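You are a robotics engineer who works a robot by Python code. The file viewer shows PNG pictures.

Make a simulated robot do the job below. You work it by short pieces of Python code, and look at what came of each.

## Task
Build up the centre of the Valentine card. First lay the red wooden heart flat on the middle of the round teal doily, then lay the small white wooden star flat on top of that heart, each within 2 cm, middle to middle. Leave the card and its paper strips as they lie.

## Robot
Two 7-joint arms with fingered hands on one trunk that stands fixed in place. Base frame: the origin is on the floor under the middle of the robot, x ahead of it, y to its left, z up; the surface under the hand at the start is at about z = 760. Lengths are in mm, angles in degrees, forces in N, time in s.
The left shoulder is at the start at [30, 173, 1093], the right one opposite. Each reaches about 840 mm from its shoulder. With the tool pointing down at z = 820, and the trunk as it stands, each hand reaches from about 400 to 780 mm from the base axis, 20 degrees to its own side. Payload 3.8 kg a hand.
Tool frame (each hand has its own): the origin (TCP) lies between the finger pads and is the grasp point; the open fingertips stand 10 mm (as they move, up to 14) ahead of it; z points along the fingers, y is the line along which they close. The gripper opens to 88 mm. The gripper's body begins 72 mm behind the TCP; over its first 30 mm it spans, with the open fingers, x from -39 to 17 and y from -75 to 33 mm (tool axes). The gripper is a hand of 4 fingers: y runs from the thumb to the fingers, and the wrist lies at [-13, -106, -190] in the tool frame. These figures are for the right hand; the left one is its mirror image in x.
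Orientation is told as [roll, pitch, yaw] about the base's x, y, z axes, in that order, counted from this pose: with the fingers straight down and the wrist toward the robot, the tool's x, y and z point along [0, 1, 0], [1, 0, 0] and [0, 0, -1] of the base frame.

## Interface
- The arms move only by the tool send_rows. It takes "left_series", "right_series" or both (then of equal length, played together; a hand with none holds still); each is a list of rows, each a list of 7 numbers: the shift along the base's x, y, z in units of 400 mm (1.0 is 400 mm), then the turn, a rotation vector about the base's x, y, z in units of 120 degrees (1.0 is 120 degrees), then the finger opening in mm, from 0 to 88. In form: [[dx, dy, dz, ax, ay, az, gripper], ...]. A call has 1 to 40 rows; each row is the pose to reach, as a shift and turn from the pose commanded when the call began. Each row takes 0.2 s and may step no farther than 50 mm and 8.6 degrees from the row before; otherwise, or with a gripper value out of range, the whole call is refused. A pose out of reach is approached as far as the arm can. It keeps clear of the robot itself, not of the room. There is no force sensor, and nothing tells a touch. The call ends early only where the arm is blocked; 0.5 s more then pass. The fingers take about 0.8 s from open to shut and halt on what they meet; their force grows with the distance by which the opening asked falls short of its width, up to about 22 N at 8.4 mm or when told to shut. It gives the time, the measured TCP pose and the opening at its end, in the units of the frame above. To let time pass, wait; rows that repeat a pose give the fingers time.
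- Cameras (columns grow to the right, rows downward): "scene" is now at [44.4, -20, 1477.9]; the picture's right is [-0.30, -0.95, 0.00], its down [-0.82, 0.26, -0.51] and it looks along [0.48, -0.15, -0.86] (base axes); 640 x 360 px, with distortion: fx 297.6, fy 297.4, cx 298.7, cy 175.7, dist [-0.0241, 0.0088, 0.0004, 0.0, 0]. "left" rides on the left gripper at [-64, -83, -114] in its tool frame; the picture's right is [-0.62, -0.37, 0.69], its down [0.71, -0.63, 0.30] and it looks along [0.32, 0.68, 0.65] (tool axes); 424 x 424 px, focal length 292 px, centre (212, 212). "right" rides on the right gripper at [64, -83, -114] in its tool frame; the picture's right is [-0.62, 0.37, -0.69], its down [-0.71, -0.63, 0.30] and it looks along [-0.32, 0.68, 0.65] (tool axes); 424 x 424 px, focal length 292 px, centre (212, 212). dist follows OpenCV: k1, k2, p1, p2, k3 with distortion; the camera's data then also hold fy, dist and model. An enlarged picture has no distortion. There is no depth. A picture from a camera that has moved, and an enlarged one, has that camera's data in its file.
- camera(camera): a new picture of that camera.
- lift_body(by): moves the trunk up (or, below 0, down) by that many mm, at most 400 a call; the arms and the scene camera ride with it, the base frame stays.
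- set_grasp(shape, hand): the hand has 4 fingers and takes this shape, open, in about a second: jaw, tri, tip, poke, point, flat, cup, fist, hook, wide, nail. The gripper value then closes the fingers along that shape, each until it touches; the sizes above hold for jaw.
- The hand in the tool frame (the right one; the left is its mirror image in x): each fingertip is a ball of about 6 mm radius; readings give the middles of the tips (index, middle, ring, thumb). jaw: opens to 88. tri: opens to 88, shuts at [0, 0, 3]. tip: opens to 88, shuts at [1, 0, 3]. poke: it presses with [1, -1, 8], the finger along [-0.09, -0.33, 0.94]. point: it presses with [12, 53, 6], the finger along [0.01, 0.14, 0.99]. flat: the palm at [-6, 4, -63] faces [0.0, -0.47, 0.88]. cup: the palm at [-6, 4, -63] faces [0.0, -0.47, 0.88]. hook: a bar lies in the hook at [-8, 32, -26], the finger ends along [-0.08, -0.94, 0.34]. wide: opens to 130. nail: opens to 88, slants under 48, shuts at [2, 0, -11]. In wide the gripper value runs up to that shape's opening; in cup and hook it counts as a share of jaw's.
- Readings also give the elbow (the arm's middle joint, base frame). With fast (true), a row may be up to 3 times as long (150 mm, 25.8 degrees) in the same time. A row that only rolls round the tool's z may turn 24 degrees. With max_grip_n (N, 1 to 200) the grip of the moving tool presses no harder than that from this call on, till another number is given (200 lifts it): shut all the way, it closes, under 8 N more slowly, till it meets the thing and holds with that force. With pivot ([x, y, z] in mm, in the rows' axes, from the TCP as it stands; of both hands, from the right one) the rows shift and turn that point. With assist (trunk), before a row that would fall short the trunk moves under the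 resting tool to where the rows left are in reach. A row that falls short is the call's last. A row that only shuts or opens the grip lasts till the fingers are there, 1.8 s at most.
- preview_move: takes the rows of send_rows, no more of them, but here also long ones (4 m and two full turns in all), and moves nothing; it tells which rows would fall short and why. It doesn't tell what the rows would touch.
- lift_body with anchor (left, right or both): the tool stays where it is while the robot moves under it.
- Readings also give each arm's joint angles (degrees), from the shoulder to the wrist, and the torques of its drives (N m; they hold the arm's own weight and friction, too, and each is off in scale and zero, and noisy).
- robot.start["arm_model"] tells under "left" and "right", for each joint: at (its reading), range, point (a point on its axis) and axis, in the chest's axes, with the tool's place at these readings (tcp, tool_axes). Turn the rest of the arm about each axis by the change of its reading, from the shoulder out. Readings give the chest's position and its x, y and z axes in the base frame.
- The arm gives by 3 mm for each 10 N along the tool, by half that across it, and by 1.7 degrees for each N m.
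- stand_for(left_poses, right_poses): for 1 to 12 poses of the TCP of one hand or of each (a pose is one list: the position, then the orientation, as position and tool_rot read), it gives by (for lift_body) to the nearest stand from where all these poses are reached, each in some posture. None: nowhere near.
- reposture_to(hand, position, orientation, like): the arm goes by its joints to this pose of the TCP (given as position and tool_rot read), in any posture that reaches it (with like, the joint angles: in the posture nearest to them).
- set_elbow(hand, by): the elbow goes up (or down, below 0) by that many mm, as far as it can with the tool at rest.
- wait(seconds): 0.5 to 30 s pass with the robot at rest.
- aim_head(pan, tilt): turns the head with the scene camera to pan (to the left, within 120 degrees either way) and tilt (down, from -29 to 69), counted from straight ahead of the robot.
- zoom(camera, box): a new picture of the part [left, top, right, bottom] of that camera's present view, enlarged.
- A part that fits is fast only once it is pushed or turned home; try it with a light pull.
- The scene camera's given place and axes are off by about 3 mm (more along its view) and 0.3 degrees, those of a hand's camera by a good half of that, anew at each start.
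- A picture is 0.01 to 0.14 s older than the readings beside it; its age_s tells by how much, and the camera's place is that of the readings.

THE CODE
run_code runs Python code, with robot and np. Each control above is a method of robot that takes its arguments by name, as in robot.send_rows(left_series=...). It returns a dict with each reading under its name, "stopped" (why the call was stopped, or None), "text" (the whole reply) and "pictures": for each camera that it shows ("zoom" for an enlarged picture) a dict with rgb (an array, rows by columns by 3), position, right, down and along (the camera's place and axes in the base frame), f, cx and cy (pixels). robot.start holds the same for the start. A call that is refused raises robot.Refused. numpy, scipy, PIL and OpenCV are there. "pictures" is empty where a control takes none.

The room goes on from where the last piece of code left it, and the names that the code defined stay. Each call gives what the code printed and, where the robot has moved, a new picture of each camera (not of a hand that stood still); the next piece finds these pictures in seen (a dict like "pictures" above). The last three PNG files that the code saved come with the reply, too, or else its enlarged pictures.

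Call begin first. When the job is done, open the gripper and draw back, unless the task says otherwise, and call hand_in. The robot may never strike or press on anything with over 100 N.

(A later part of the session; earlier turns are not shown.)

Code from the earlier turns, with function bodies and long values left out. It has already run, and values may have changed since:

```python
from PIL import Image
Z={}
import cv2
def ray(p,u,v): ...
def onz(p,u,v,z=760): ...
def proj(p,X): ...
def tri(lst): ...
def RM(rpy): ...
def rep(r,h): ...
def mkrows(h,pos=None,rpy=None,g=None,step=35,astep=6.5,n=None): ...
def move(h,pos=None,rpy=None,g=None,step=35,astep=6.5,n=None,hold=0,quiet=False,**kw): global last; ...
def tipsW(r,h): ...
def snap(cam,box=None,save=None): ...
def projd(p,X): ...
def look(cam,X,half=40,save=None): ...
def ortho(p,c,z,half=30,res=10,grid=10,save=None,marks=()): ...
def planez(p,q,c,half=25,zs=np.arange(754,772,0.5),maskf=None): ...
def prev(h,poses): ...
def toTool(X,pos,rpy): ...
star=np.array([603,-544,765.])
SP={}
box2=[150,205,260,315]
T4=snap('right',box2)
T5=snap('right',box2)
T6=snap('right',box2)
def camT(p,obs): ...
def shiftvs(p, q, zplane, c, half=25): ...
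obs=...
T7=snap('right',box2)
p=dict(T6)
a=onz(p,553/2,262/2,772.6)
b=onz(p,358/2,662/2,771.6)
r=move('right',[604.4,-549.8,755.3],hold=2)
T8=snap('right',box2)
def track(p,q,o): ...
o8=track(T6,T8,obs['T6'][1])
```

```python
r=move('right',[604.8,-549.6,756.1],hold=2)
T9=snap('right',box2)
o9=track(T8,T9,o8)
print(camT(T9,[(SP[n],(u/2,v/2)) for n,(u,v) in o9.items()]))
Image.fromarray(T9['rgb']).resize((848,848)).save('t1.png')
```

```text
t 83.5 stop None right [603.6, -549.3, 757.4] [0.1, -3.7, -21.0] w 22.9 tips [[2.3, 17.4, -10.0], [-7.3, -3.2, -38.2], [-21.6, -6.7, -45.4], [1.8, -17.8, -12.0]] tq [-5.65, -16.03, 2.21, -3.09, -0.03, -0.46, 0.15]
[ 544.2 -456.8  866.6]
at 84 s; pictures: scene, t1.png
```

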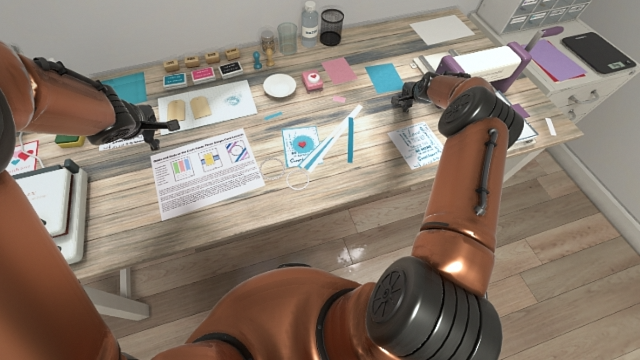

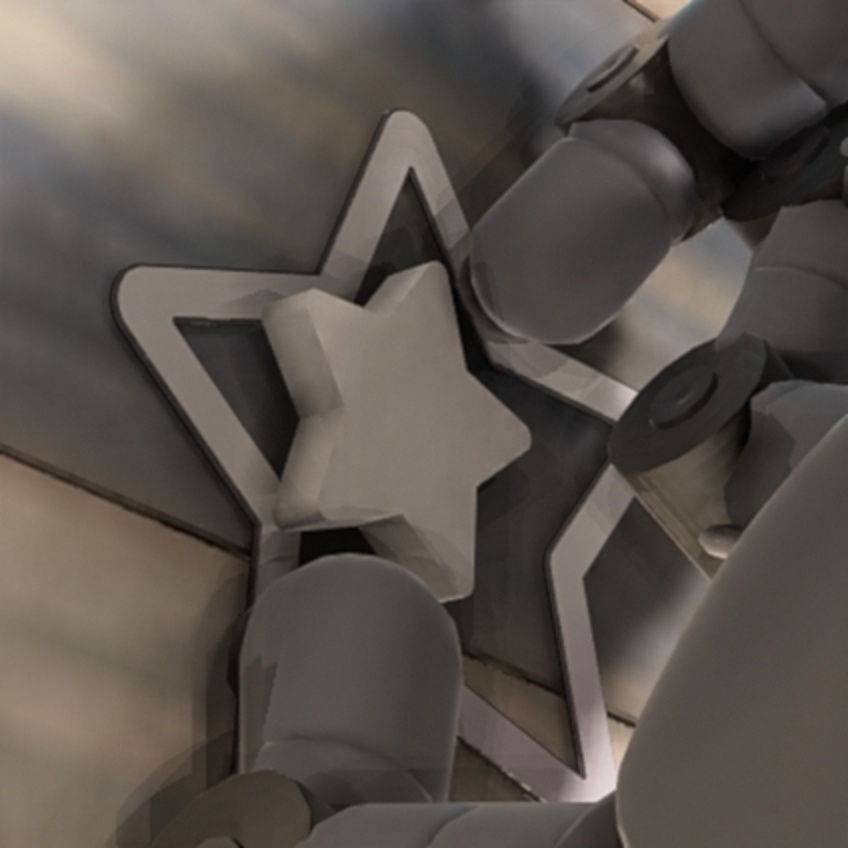

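```python
r=move('right',[604.8,-550.0,757.0],hold=2)
T10=snap('right',box2)
o10=track(T9,T10,o9)
print(camT(T10,[(SP[n],(u/2,v/2)) for n,(u,v) in o10.items()]))
Image.fromarray(T10['rgb']).resize((848,848)).save('t1.png')
```

```text
t 84.4 stop None right [605.5, -550.1, 755.9] [0.1, -3.7, -21.0] w 22.8 tips [[2.3, 17.4, -10.0], [-7.3, -3.2, -38.2], [-21.6, -6.7, -45.4], [0.8, -17.9, -11.2]] tq [-6.33, -16.19, 2.6, -3.69, 0.0, -0.69, 0.1]
[ 544.6 -457.1  866.9]
at 84 s; pictures: scene, t1.png
```

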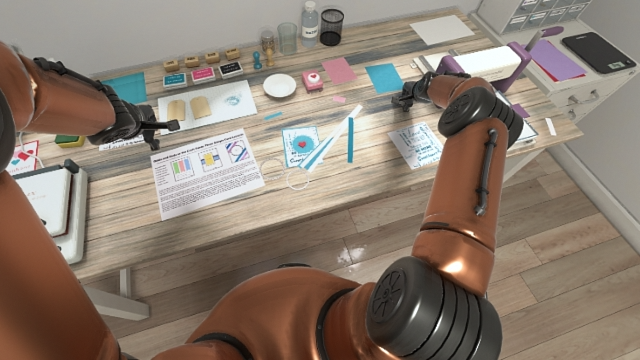

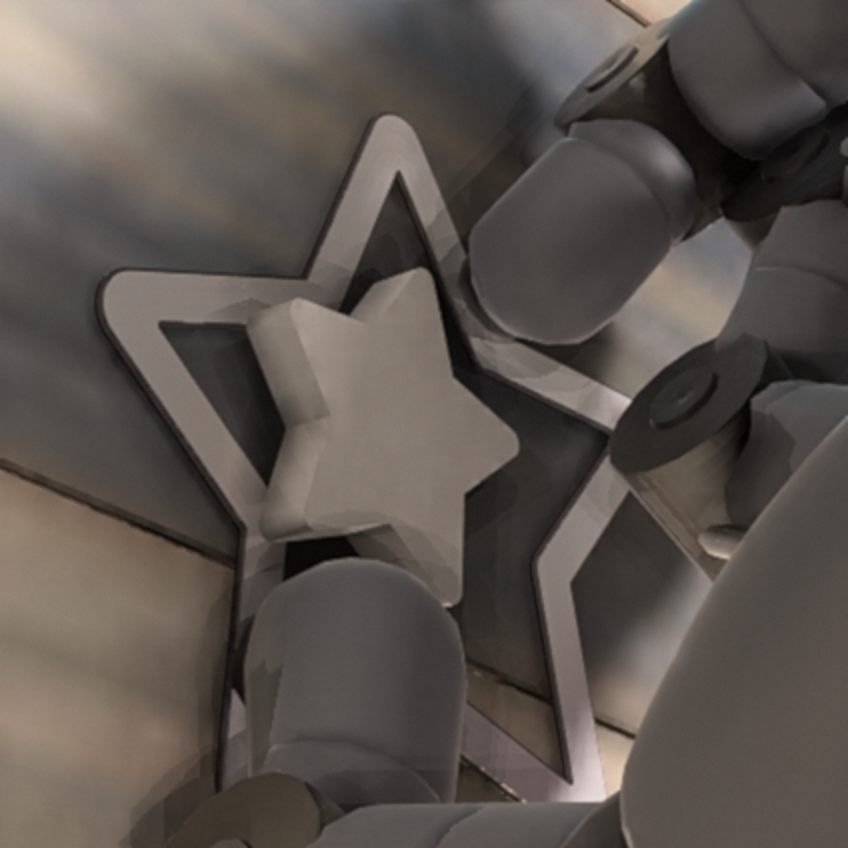

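```python
r=move('right',g=0,max_grip_n=5)
r=move('right',g=0,n=2)
T11=snap('right',box2)
Image.fromarray(T11['rgb']).resize((848,848)).save('t1.png')
S5=look('scene',star,22,'s1.png')
```

```text
t 85.5 stop None right [605.6, -549.9, 755.9] [0.1, -4.0, -21.0] w 14.7 tips [[1.7, 12.3, -10.8], [-8.1, -3.4, -43.6], [-20.4, -5.3, -48.7], [1.4, -14.2, -12.0]] tq [-6.14, -16.28, 2.54, -3.3, -0.04, -0.62, 0.15]
t 86.2 stop None right [605.6, -549.9, 756.1] [0.2, -3.8, -21.0] w 14.1 tips [[1.7, 12.3, -10.8], [-5.9, -2.8, -46.9], [-21.3, -5.1, -53.4], [2.6, -14.7, -11.6]] tq [-5.99, -15.96, 2.41, -3.68, -0.03, -0.56, 0.11]
at 86 s; pictures: scene, right, t1.png, s1.png
```

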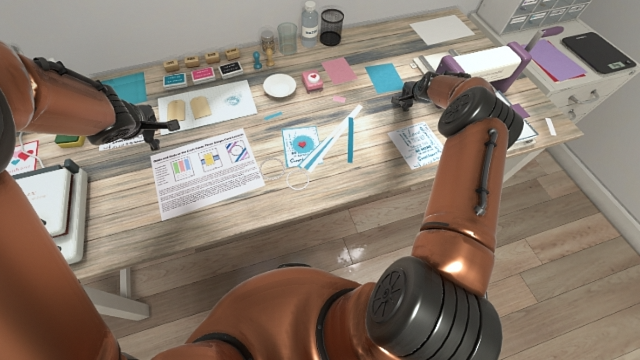

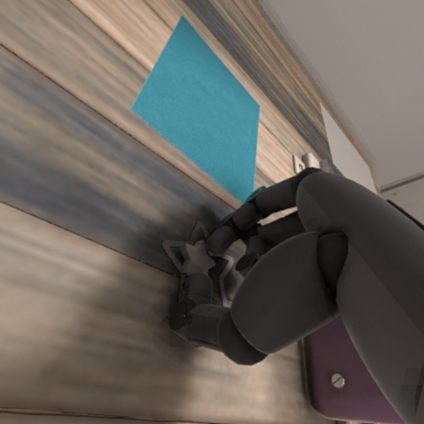

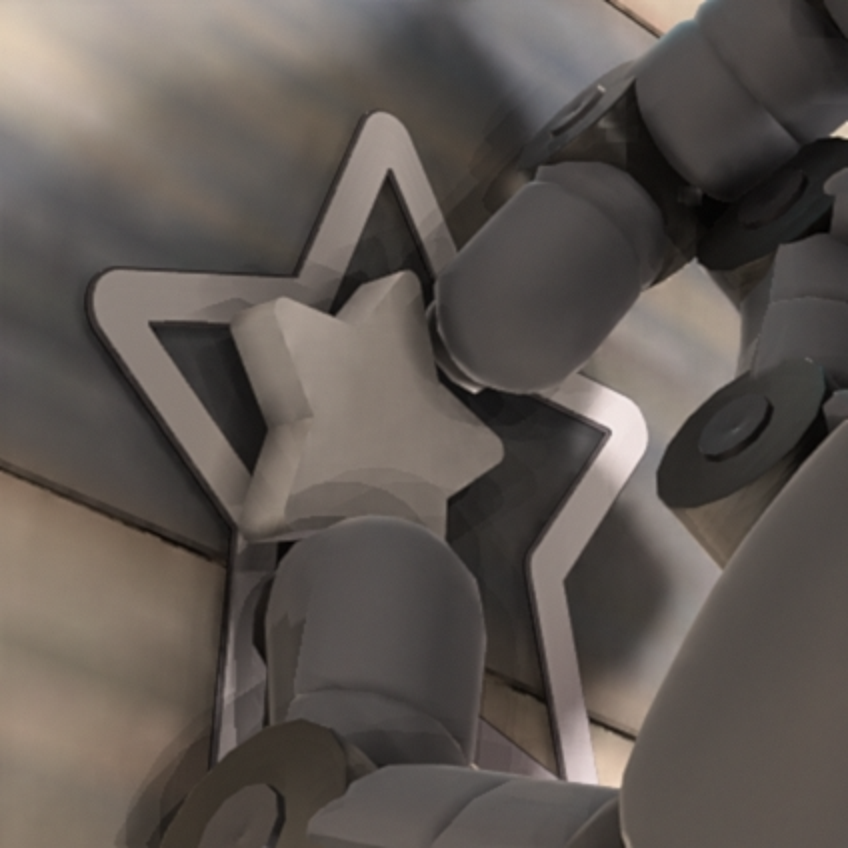

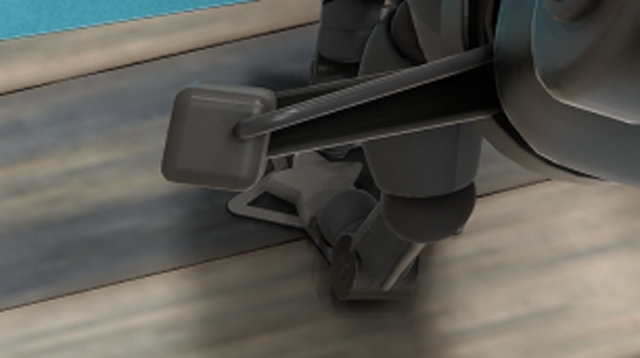

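```python
r=move('right',[604.8,-550.0,765.0],step=3,hold=1)
T12=snap('right',box2)
r=move('right',[604.8,-550.0,781.0],step=6,hold=1)
T13=snap('right',box2)
Image.fromarray(np.hstack([T12['rgb'],T13['rgb']])).resize((1696,848)).save('t1.png')
S5=look('scene',star+[0,0,10],22,'s1.png')
```

```text
t 87.5 stop None right [605.9, -549.6, 765.0] [0.2, -3.8, -21.0] w 0.1 tips [[3.2, 4.0, -9.8], [-6.2, -2.7, -40.1], [-21.3, -5.8, -47.2], [1.8, -6.4, -10.7]] tq [-6.46, -16.47, 2.82, -3.85, -0.01, -0.73, 0.15]
t 88.7 stop None right [605.0, -550.5, 782.0] [0.0, -3.8, -21.1] w 0.1 tips [[4.2, 2.6, -11.0], [-6.5, -1.7, -47.1], [-21.1, -4.3, -53.2], [1.8, -6.2, -11.4]] tq [-6.82, -16.65, 2.81, -3.83, 0.01, -0.65, 0.1]
at 89 s; pictures: scene, right, t1.png, s1.png
```

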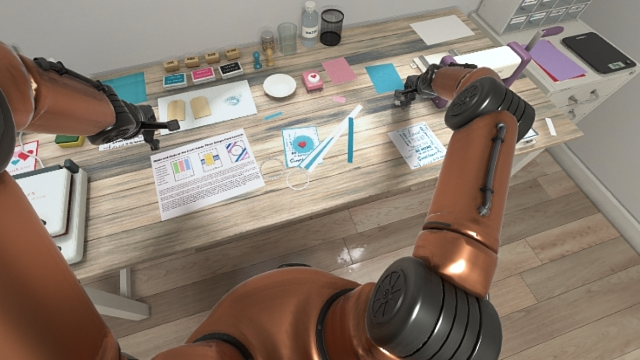

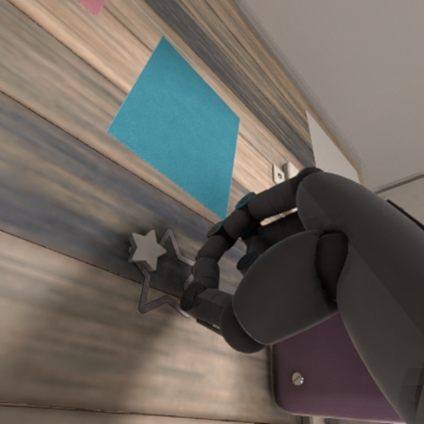

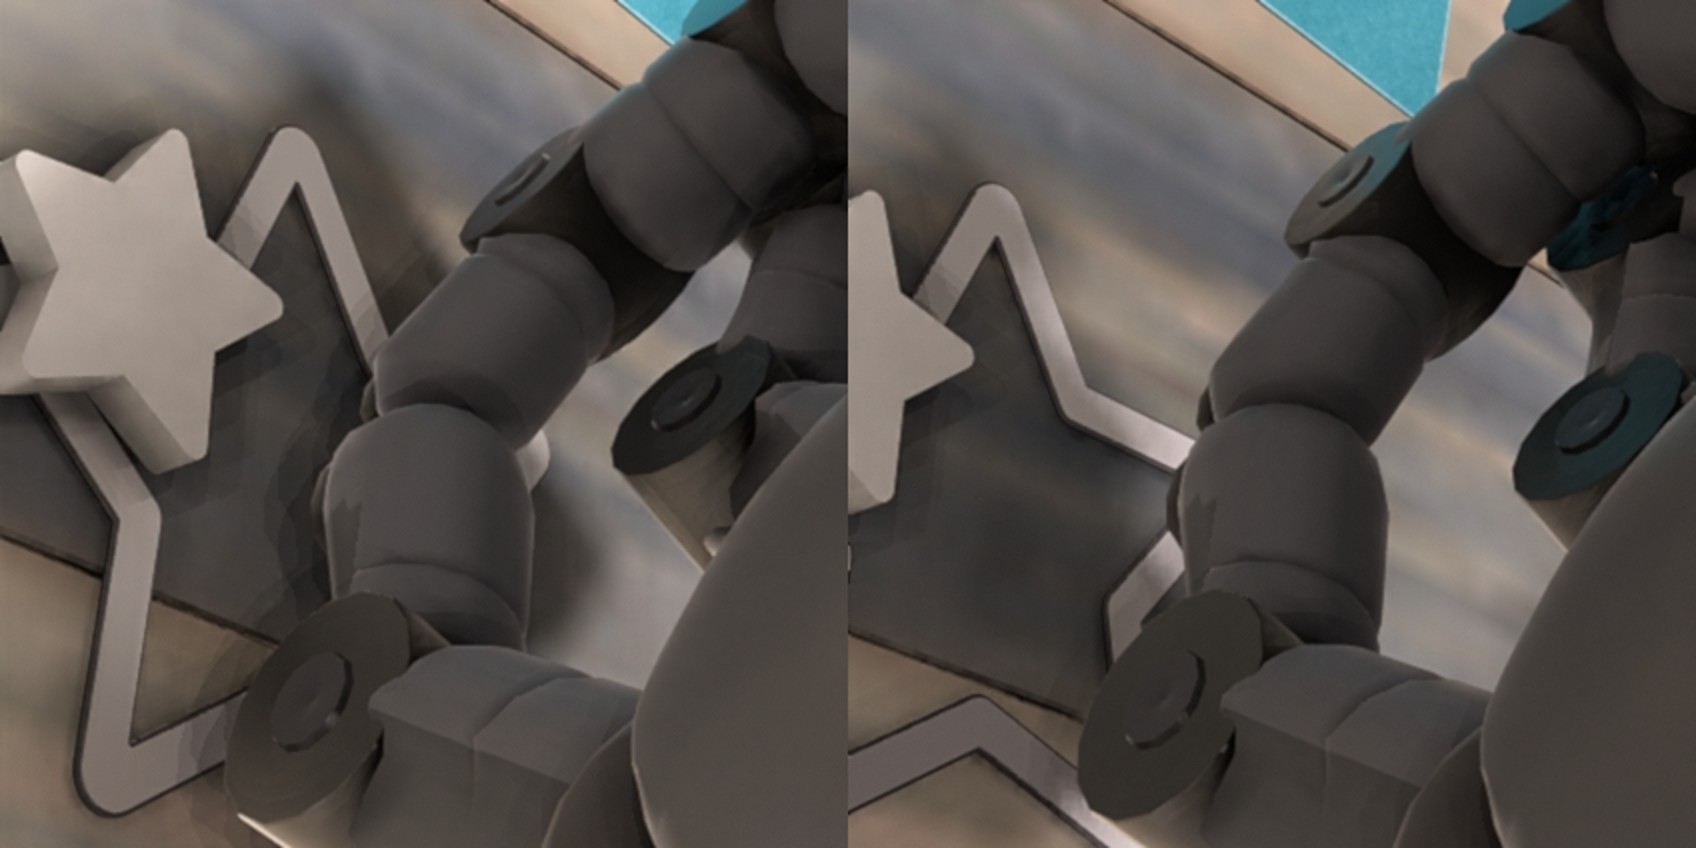

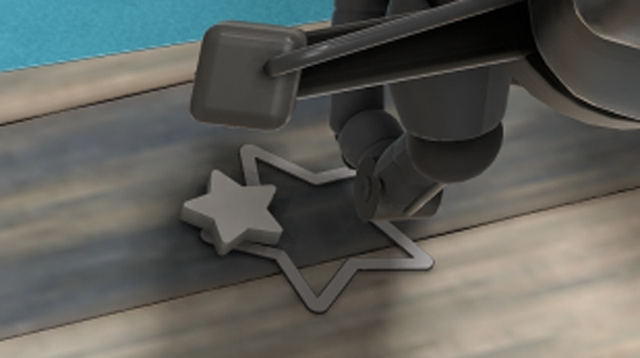

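```python
star=np.array([612,-530,768.])
move('right',[606,-530,812],[0,0,-10],g=26,step=15)
robot.wait(seconds=0.5)
U1=look('right',star,55)
move('right',[606,-530,812],[0,0,-80],step=20,astep=5)
robot.wait(seconds=0.5)
U2=look('right',star,55)
Image.fromarray(np.hstack([U1['rgb'],U2['rgb']])).resize((1696,848)).save('t1.png')
Image.fromarray(np.hstack([ortho(p,[608,-538],z,35,8,10) for p,z in ((U1,769),(U2,769),(U2,764.8))])).save('o.png')
```

```text
t 89.7 stop None right [605.0, -528.3, 813.2] [-0.3, 0.0, -9.7] w 25.9 tips [[1.0, 19.2, -11.0], [-7.7, -2.9, -40.3], [-20.6, -6.0, -47.1], [0.3, -18.8, -11.9]] tq [-6.2, -16.55, 3.36, -3.86, 0.05, -0.55, 0.08]
t 93.7 stop None right [607.1, -528.1, 811.2] [0.0, -0.1, -79.8] w 26.0 tips [[1.0, 19.2, -11.0], [-7.7, -2.9, -40.3], [-20.6, -6.0, -47.1], [0.3, -18.8, -11.9]] tq [-7.56, -16.49, -1.85, -3.79, -0.32, -0.47, 0.11]
at 94 s; pictures: scene, right, t1.png, o.png
```

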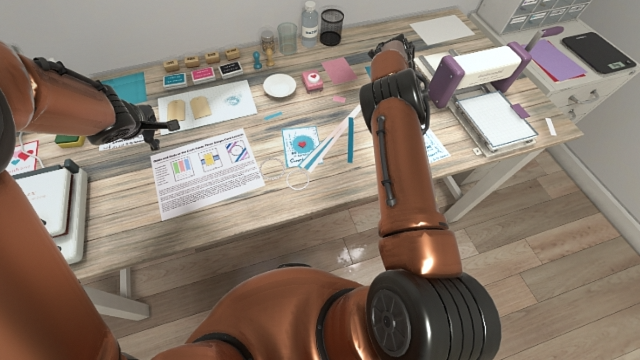

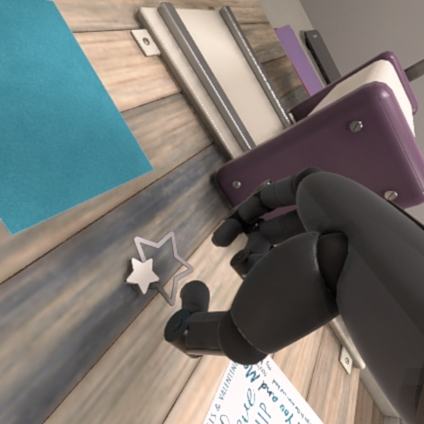

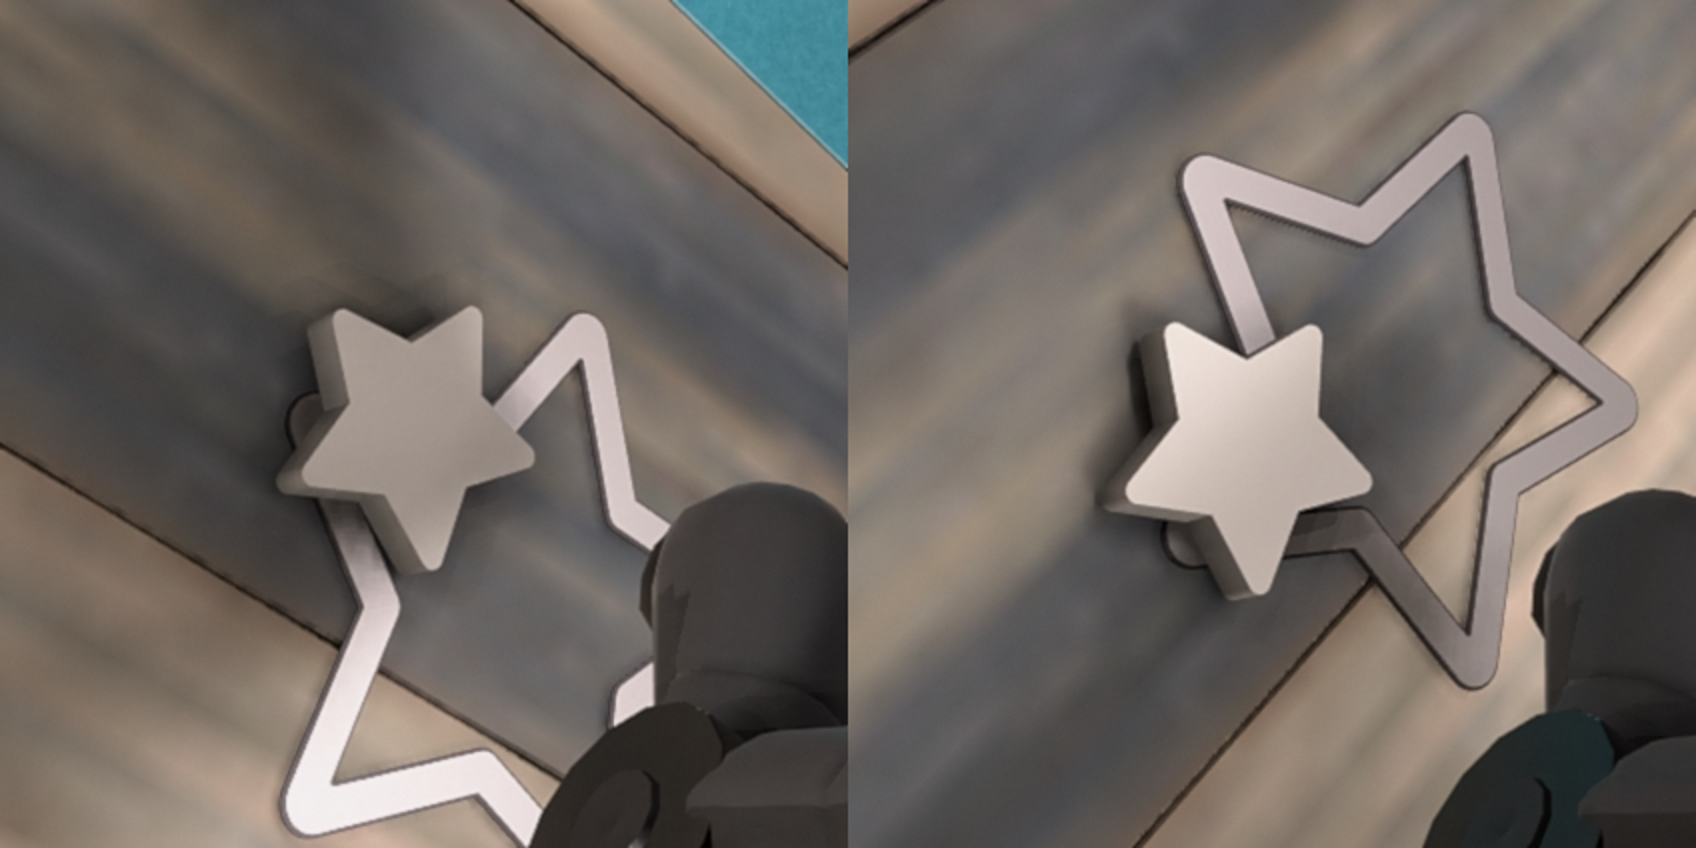

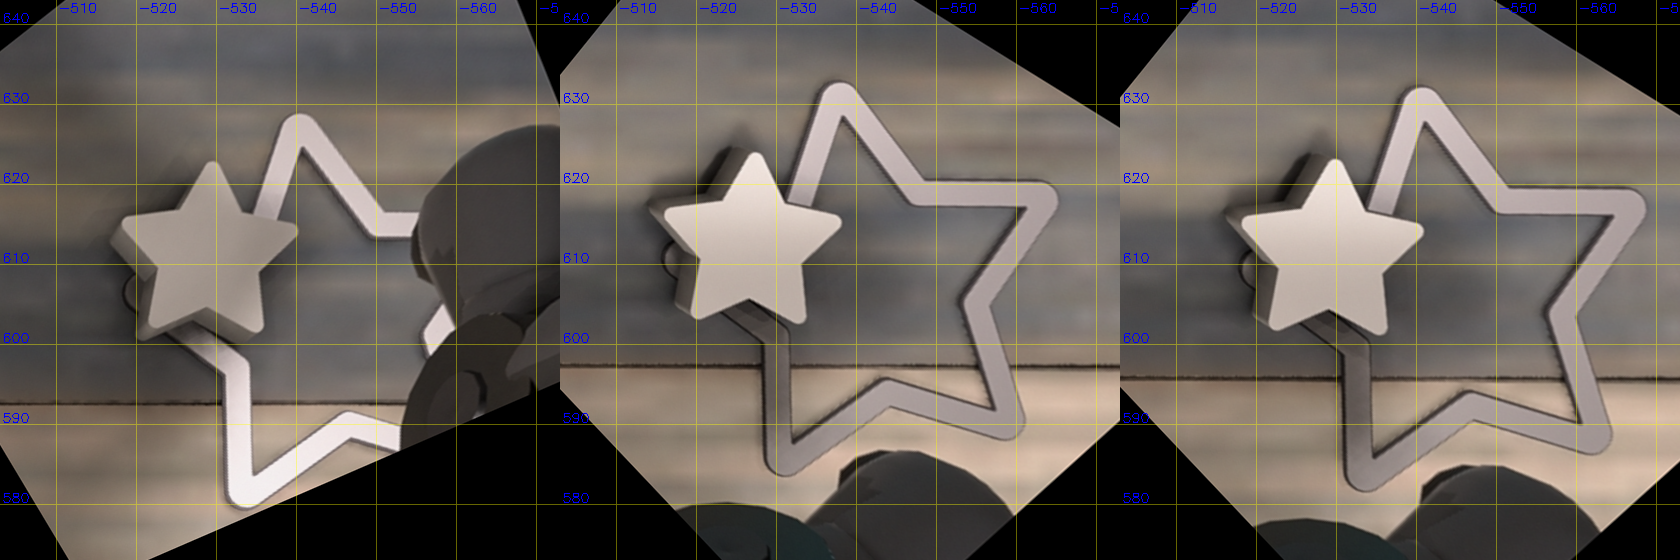

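```python
print('teal paper',onz(Z['star'],140,116),onz(Z['star'],368,79))
move('right',[604.5,-551,800],[0,0,-21],g=0,step=15,astep=5)
move('right',[604.5,-551,764],step=8)
r=move('right',[604.5,-551,757.3],step=3,hold=2)
box3=[110,190,260,340]
V1=snap('right',box3)
r=move('right',[608.5,-540.5,757.3],step=2.5,hold=1)
V2=snap('right',box3)
Image.fromarray(np.hstack([V1['rgb'],V2['rgb']])).resize((1696,848)).save('t1.png')
```

```text
teal paper [ 669.5 -489.7  760. ] [ 660.6 -592.5  760. ]
t 97.1 stop None right [604.4, -550.3, 800.5] [0.1, -0.1, -20.7] w 0.3 tips [[3.6, 1.9, -10.0], [-6.7, -3.2, -47.0], [-20.8, -4.0, -53.8], [1.9, -6.0, -12.3]] tq [-6.89, -16.7, 2.14, -4.29, 0.13, -0.64, 0.13]
t 99.2 stop None right [605.4, -550.6, 764.6] [0.1, 0.0, -20.8] w 0.3 tips [[3.6, 1.9, -10.0], [-6.7, -3.2, -47.0], [-20.6, -4.6, -53.8], [1.9, -6.0, -12.3]] tq [-6.64, -17.32, 2.51, -4.15, 0.04, -0.57, 0.09]
t 100.3 stop None right [604.9, -551.7, 759.2] [0.0, -0.1, -20.8] w 0.3 tips [[3.6, 1.9, -10.0], [-6.7, -3.2, -47.0], [-20.6, -4.6, -53.8], [1.9, -6.0, -12.3]] tq [-6.29, -16.96, 2.27, -3.5, 0.04, -0.73, 0.14]
t 101.6 stop None right [609.0, -541.6, 759.1] [0.0, 0.0, -20.8] w 0.3 tips [[3.6, 1.9, -10.0], [-6.7, -3.2, -47.0], [-20.6, -4.6, -53.8], [1.9, -6.0, -12.3]] tq [-6.41, -17.28, 2.53, -3.91, 0.03, -0.66, 0.09]
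at 102 s; pictures: scene, right, t1.png
```

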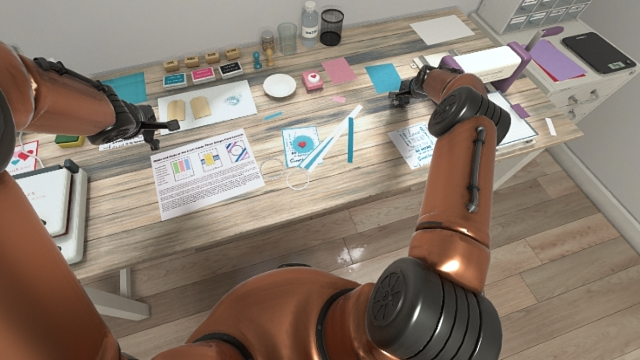

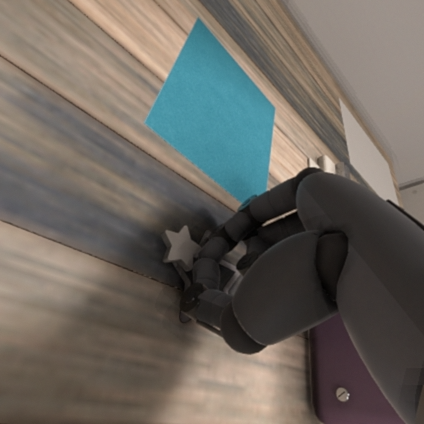

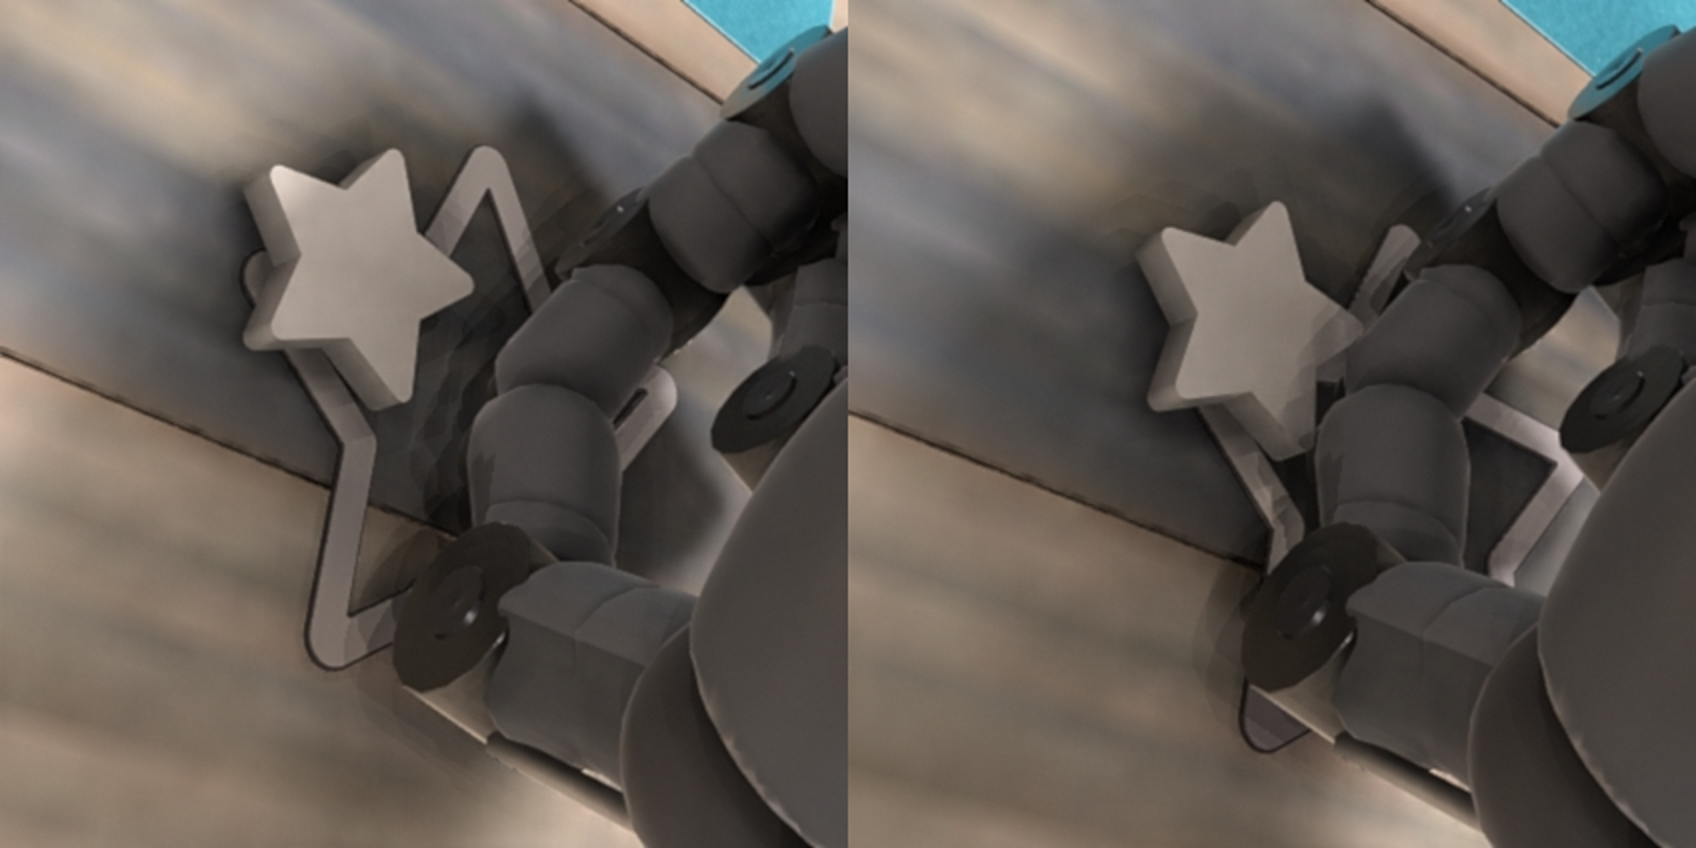

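```python
r=move('right',[613,-526,757.0],step=2.5,hold=1)
V3=snap('right',box3)
Image.fromarray(V3['rgb']).resize((848,848)).save('t1.png')
```

```text
t 103.7 stop None right [614.6, -526.6, 758.6] [0.1, -0.1, -20.8] w 0.3 tips [[3.6, 1.9, -10.0], [-6.7, -3.2, -47.0], [-20.6, -4.6, -53.8], [1.9, -6.0, -12.3]] tq [-6.67, -17.14, 1.85, -4.23, 0.05, -0.63, 0.16]
at 104 s; pictures: scene, right, t1.png
```

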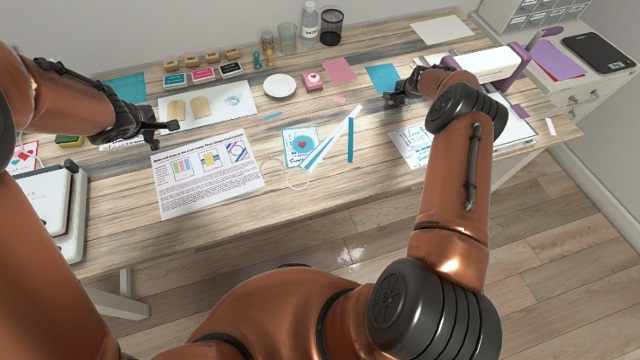

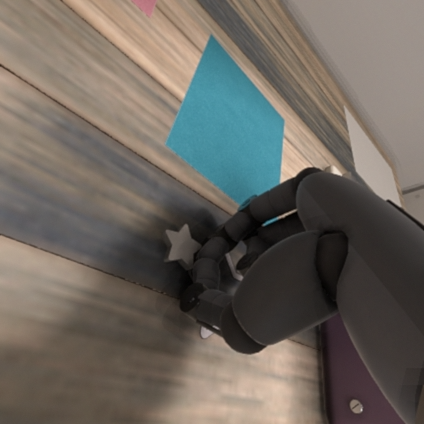

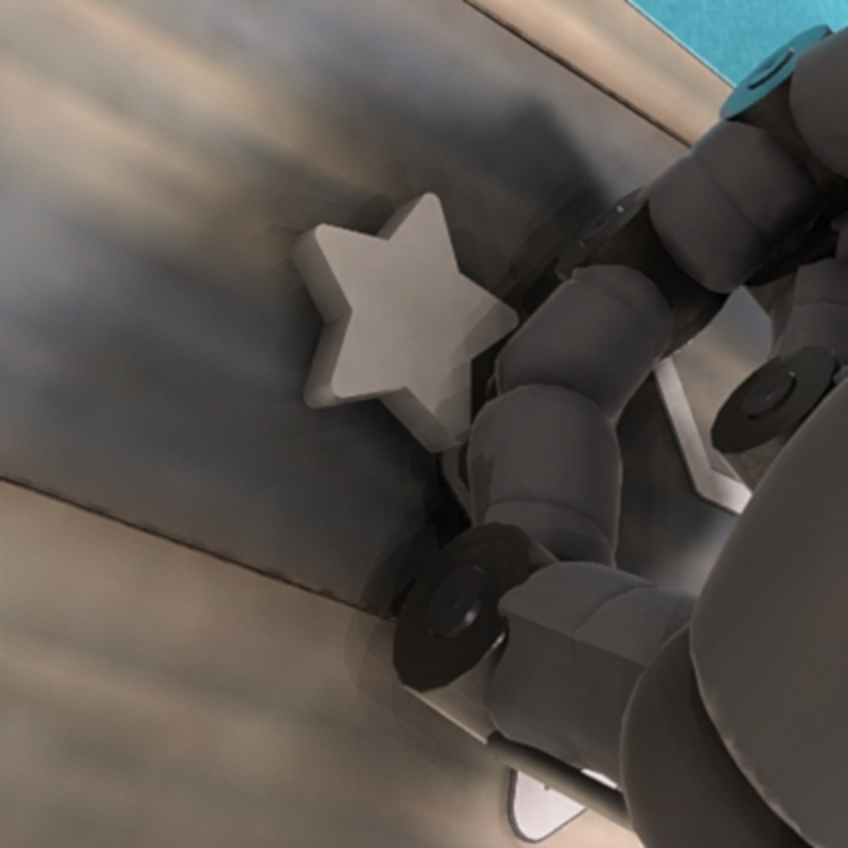

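```python
r=move('right',[616.5,-508,757.0],step=2.5,hold=1)
move('right',[615.5,-511,762],step=3)
move('right',[618,-497,800],g=26,step=10,hold=2)
star=np.array([622,-491,768.])
U1=look('right',star,55)
move('right',[620,-493,800],[0,0,-80],step=20,astep=5)
robot.wait(seconds=0.5)
U2=look('right',star,55)
Image.fromarray(np.hstack([U1['rgb'],U2['rgb']])).resize((1696,848)).save('t1.png')
Image.fromarray(np.hstack([ortho(p,[620,-495],z,30,10,10) for p,z in ((U1,768),(U2,768))])).save('o.png')
```

```text
t 105.7 stop None right [617.7, -507.4, 757.6] [0.1, -0.1, -20.8] w 0.3 tips [[3.6, 1.9, -10.0], [-6.7, -3.2, -47.0], [-20.6, -4.6, -53.8], [1.9, -6.0, -12.3]] tq [-6.78, -16.46, 1.87, -4.45, -0.01, -0.56, 0.18]
t 106.6 stop None right [615.5, -511.4, 762.9] [0.0, 0.0, -20.8] w 0.3 tips [[3.6, 1.9, -10.0], [-6.7, -3.2, -47.0], [-20.6, -4.6, -53.8], [1.9, -6.0, -12.3]] tq [-6.57, -16.85, 2.04, -4.39, 0.0, -0.57, 0.16]
t 108.1 stop None right [619.2, -495.8, 802.1] [0.0, -0.1, -20.8] w 25.3 tips [[1.4, 18.4, -9.7], [-7.0, -2.8, -40.1], [-20.1, -6.1, -46.5], [1.7, -18.6, -10.5]] tq [-6.33, -16.25, 2.14, -4.53, 0.0, -0.61, 0.08]
t 111.0 stop None right [619.8, -492.3, 800.8] [0.0, -0.1, -79.8] w 25.3 tips [[1.4, 18.4, -9.7], [-7.0, -2.8, -40.1], [-20.1, -6.1, -46.5], [1.7, -18.6, -10.5]] tq [-6.99, -15.6, -2.3, -3.55, -0.36, -0.3, 0.08]
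at 111 s; pictures: scene, right, t1.png, o.png
```

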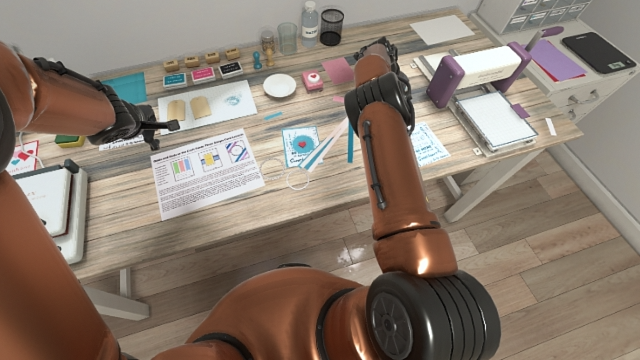

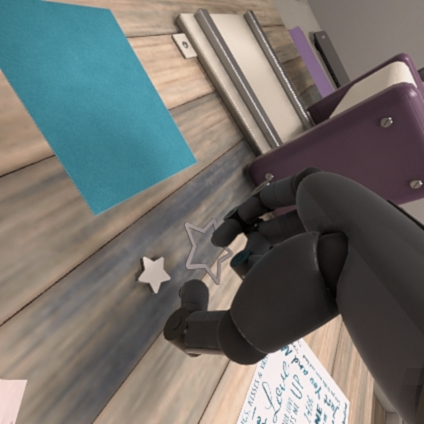

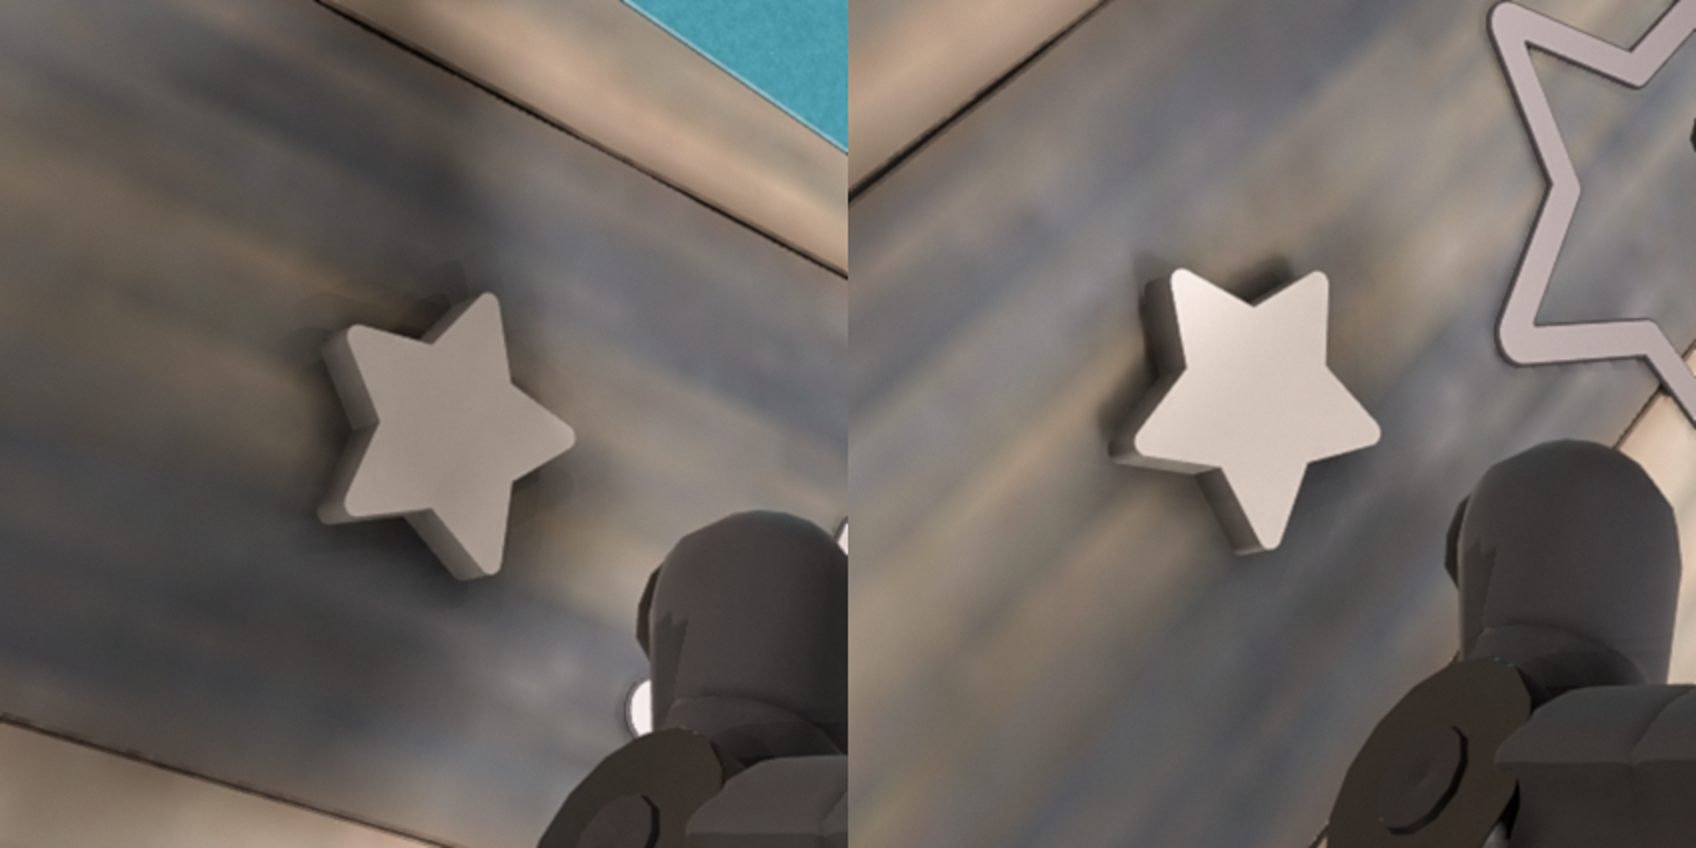

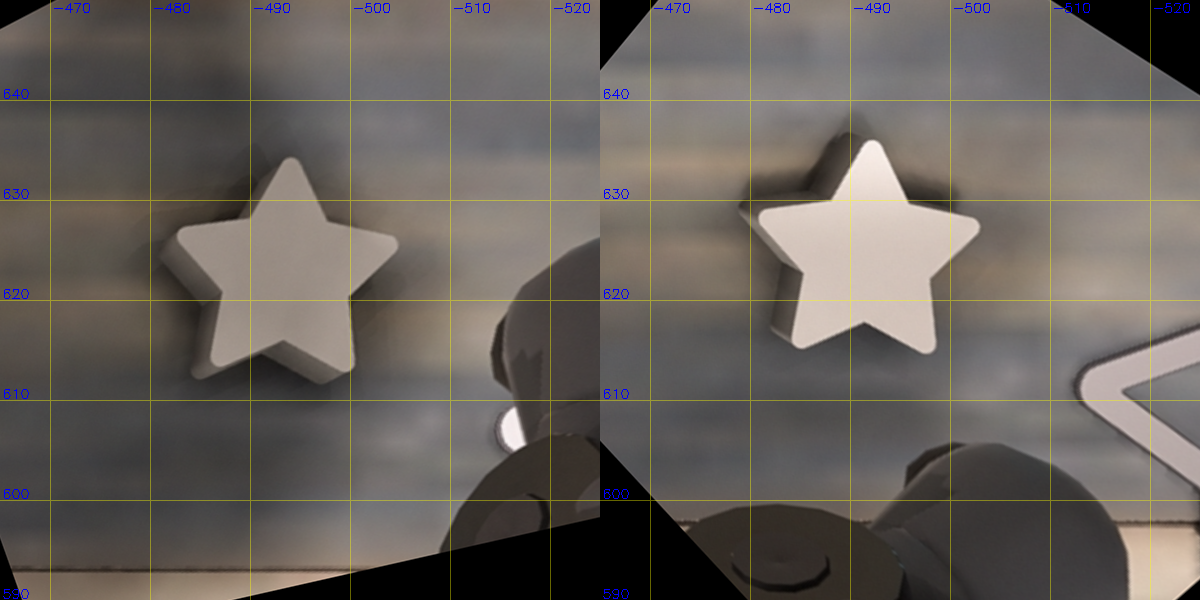

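```python
move('right',[621.5,-500.3,790],[0,-2.5,-20.5],g=23,step=15,astep=5)
move('right',[621.5,-500.3,765],step=7)
r=move('right',[621.5,-500.3,758],step=3,hold=2)
W1=snap('right',box2)
Image.fromarray(np.hstack([T10['rgb'],W1['rgb']])).resize((1696,848)).save('t1.png')
a=onz(W1,553/2,262/2,768+1.2+3.3);b=onz(W1,358/2,662/2,768+1.2+3.3);T=tipsW(r,'right');print(a,b,T)
Image.fromarray(ortho(W1,[622,-495],768,25,14,10,marks=[(a[0],a[1],6),(b[0],b[1],6),(a[0],a[1]),(b[0],b[1])])).save('o.png')
```

```text
t 114.4 stop None right [621.7, -500.6, 790.7] [-0.2, -2.3, -20.7] w 23.0 tips [[1.8, 17.7, -10.2], [-7.0, -2.8, -40.1], [-20.1, -6.1, -46.5], [2.2, -18.0, -10.9]] tq [-6.42, -16.09, 2.4, -3.6, 0.09, -0.72, 0.2]
t 115.5 stop None right [623.0, -499.5, 765.8] [-0.2, -2.4, -20.3] w 23.0 tips [[1.8, 17.7, -10.2], [-7.0, -2.8, -40.1], [-20.1, -6.1, -46.5], [2.2, -18.0, -10.9]] tq [-6.88, -17.0, 1.7, -4.04, -0.01, -0.78, 0.19]
t 116.6 stop None right [622.6, -499.6, 758.6] [-0.2, -2.6, -20.4] w 23.0 tips [[1.8, 17.7, -10.2], [-7.0, -2.8, -40.1], [-20.1, -6.1, -46.5], [2.2, -18.0, -10.9]] tq [-6.63, -16.82, 1.95, -3.87, -0.02, -0.67, 0.12]
[ 634.4 -502.2  772.5] [ 602.6 -489.7  772.5] [[ 639.4 -503.9  769.6]
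 [ 615.9 -504.4  798.6]
 [ 608.  -515.4  804.8]
 [ 606.1 -491.1  768.7]]
at 117 s; pictures: scene, right, t1.png, o.png
```

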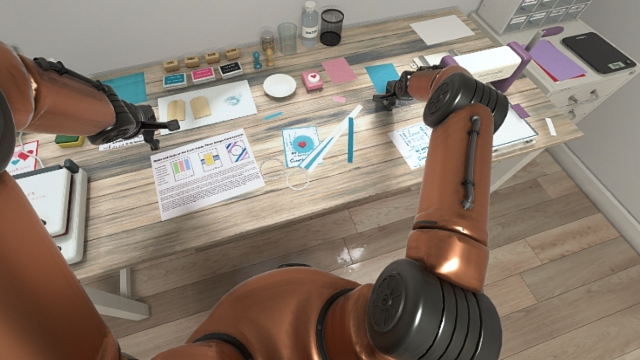

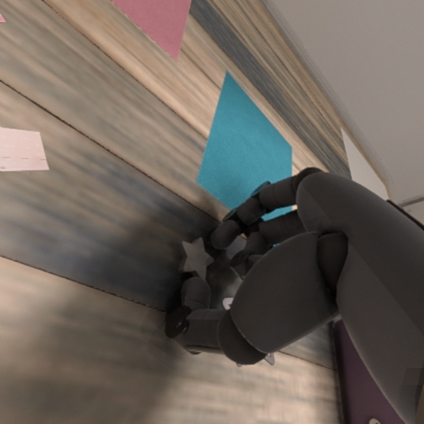

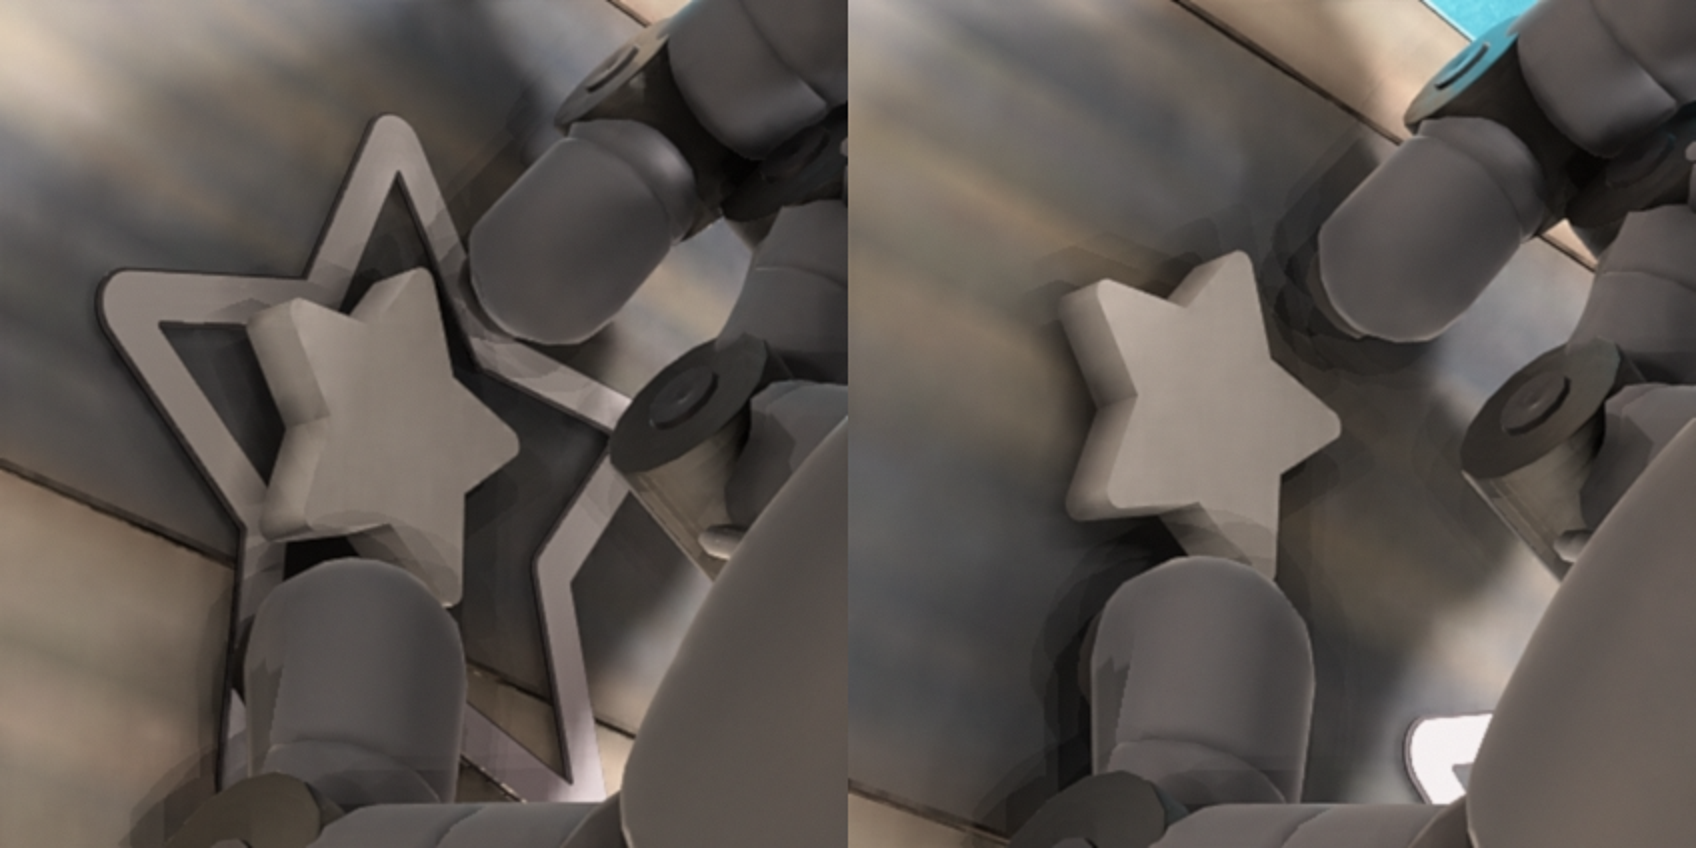

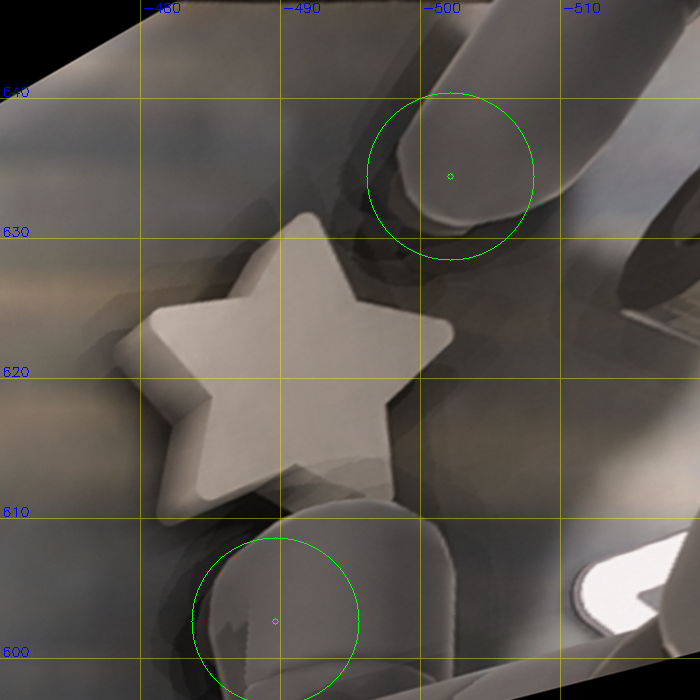

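```python
r=move('right',[621.4,-500.6,755.5],hold=2)
r=move('right',[621.4,-500.6,754.3],hold=2)
W2=snap('right',box2)
Image.fromarray(W2['rgb']).resize((848,848)).save('t1.png')
a=onz(W2,553/2,262/2,767+1.2);b=onz(W2,358/2,662/2,767+1.2);print(a,b)
Image.fromarray(ortho(W2,[622,-495],767,25,14,10,marks=[(a[0],a[1],6),(b[0],b[1],6),(a[0],a[1]),(b[0],b[1])])).save('o.png')
```

```text
t 117.3 stop None right [622.1, -498.8, 756.0] [-0.2, -2.6, -20.4] w 23.0 tips [[1.8, 17.7, -10.2], [-7.0, -2.8, -40.1], [-20.1, -6.1, -46.5], [2.2, -18.0, -10.9]] tq [-6.54, -16.66, 2.14, -3.71, 0.01, -0.75, 0.15]
t 118.0 stop None right [622.1, -499.2, 756.2] [-0.1, -2.5, -20.4] w 23.0 tips [[1.8, 17.7, -10.2], [-7.0, -2.8, -40.1], [-20.1, -6.1, -46.5], [1.2, -17.6, -11.9]] tq [-6.23, -16.56, 2.09, -3.33, -0.01, -0.68, 0.08]
[ 636.  -504.9  768.2] [ 603.9 -492.3  768.2]
at 118 s; pictures: scene, right, t1.png, o.png
```

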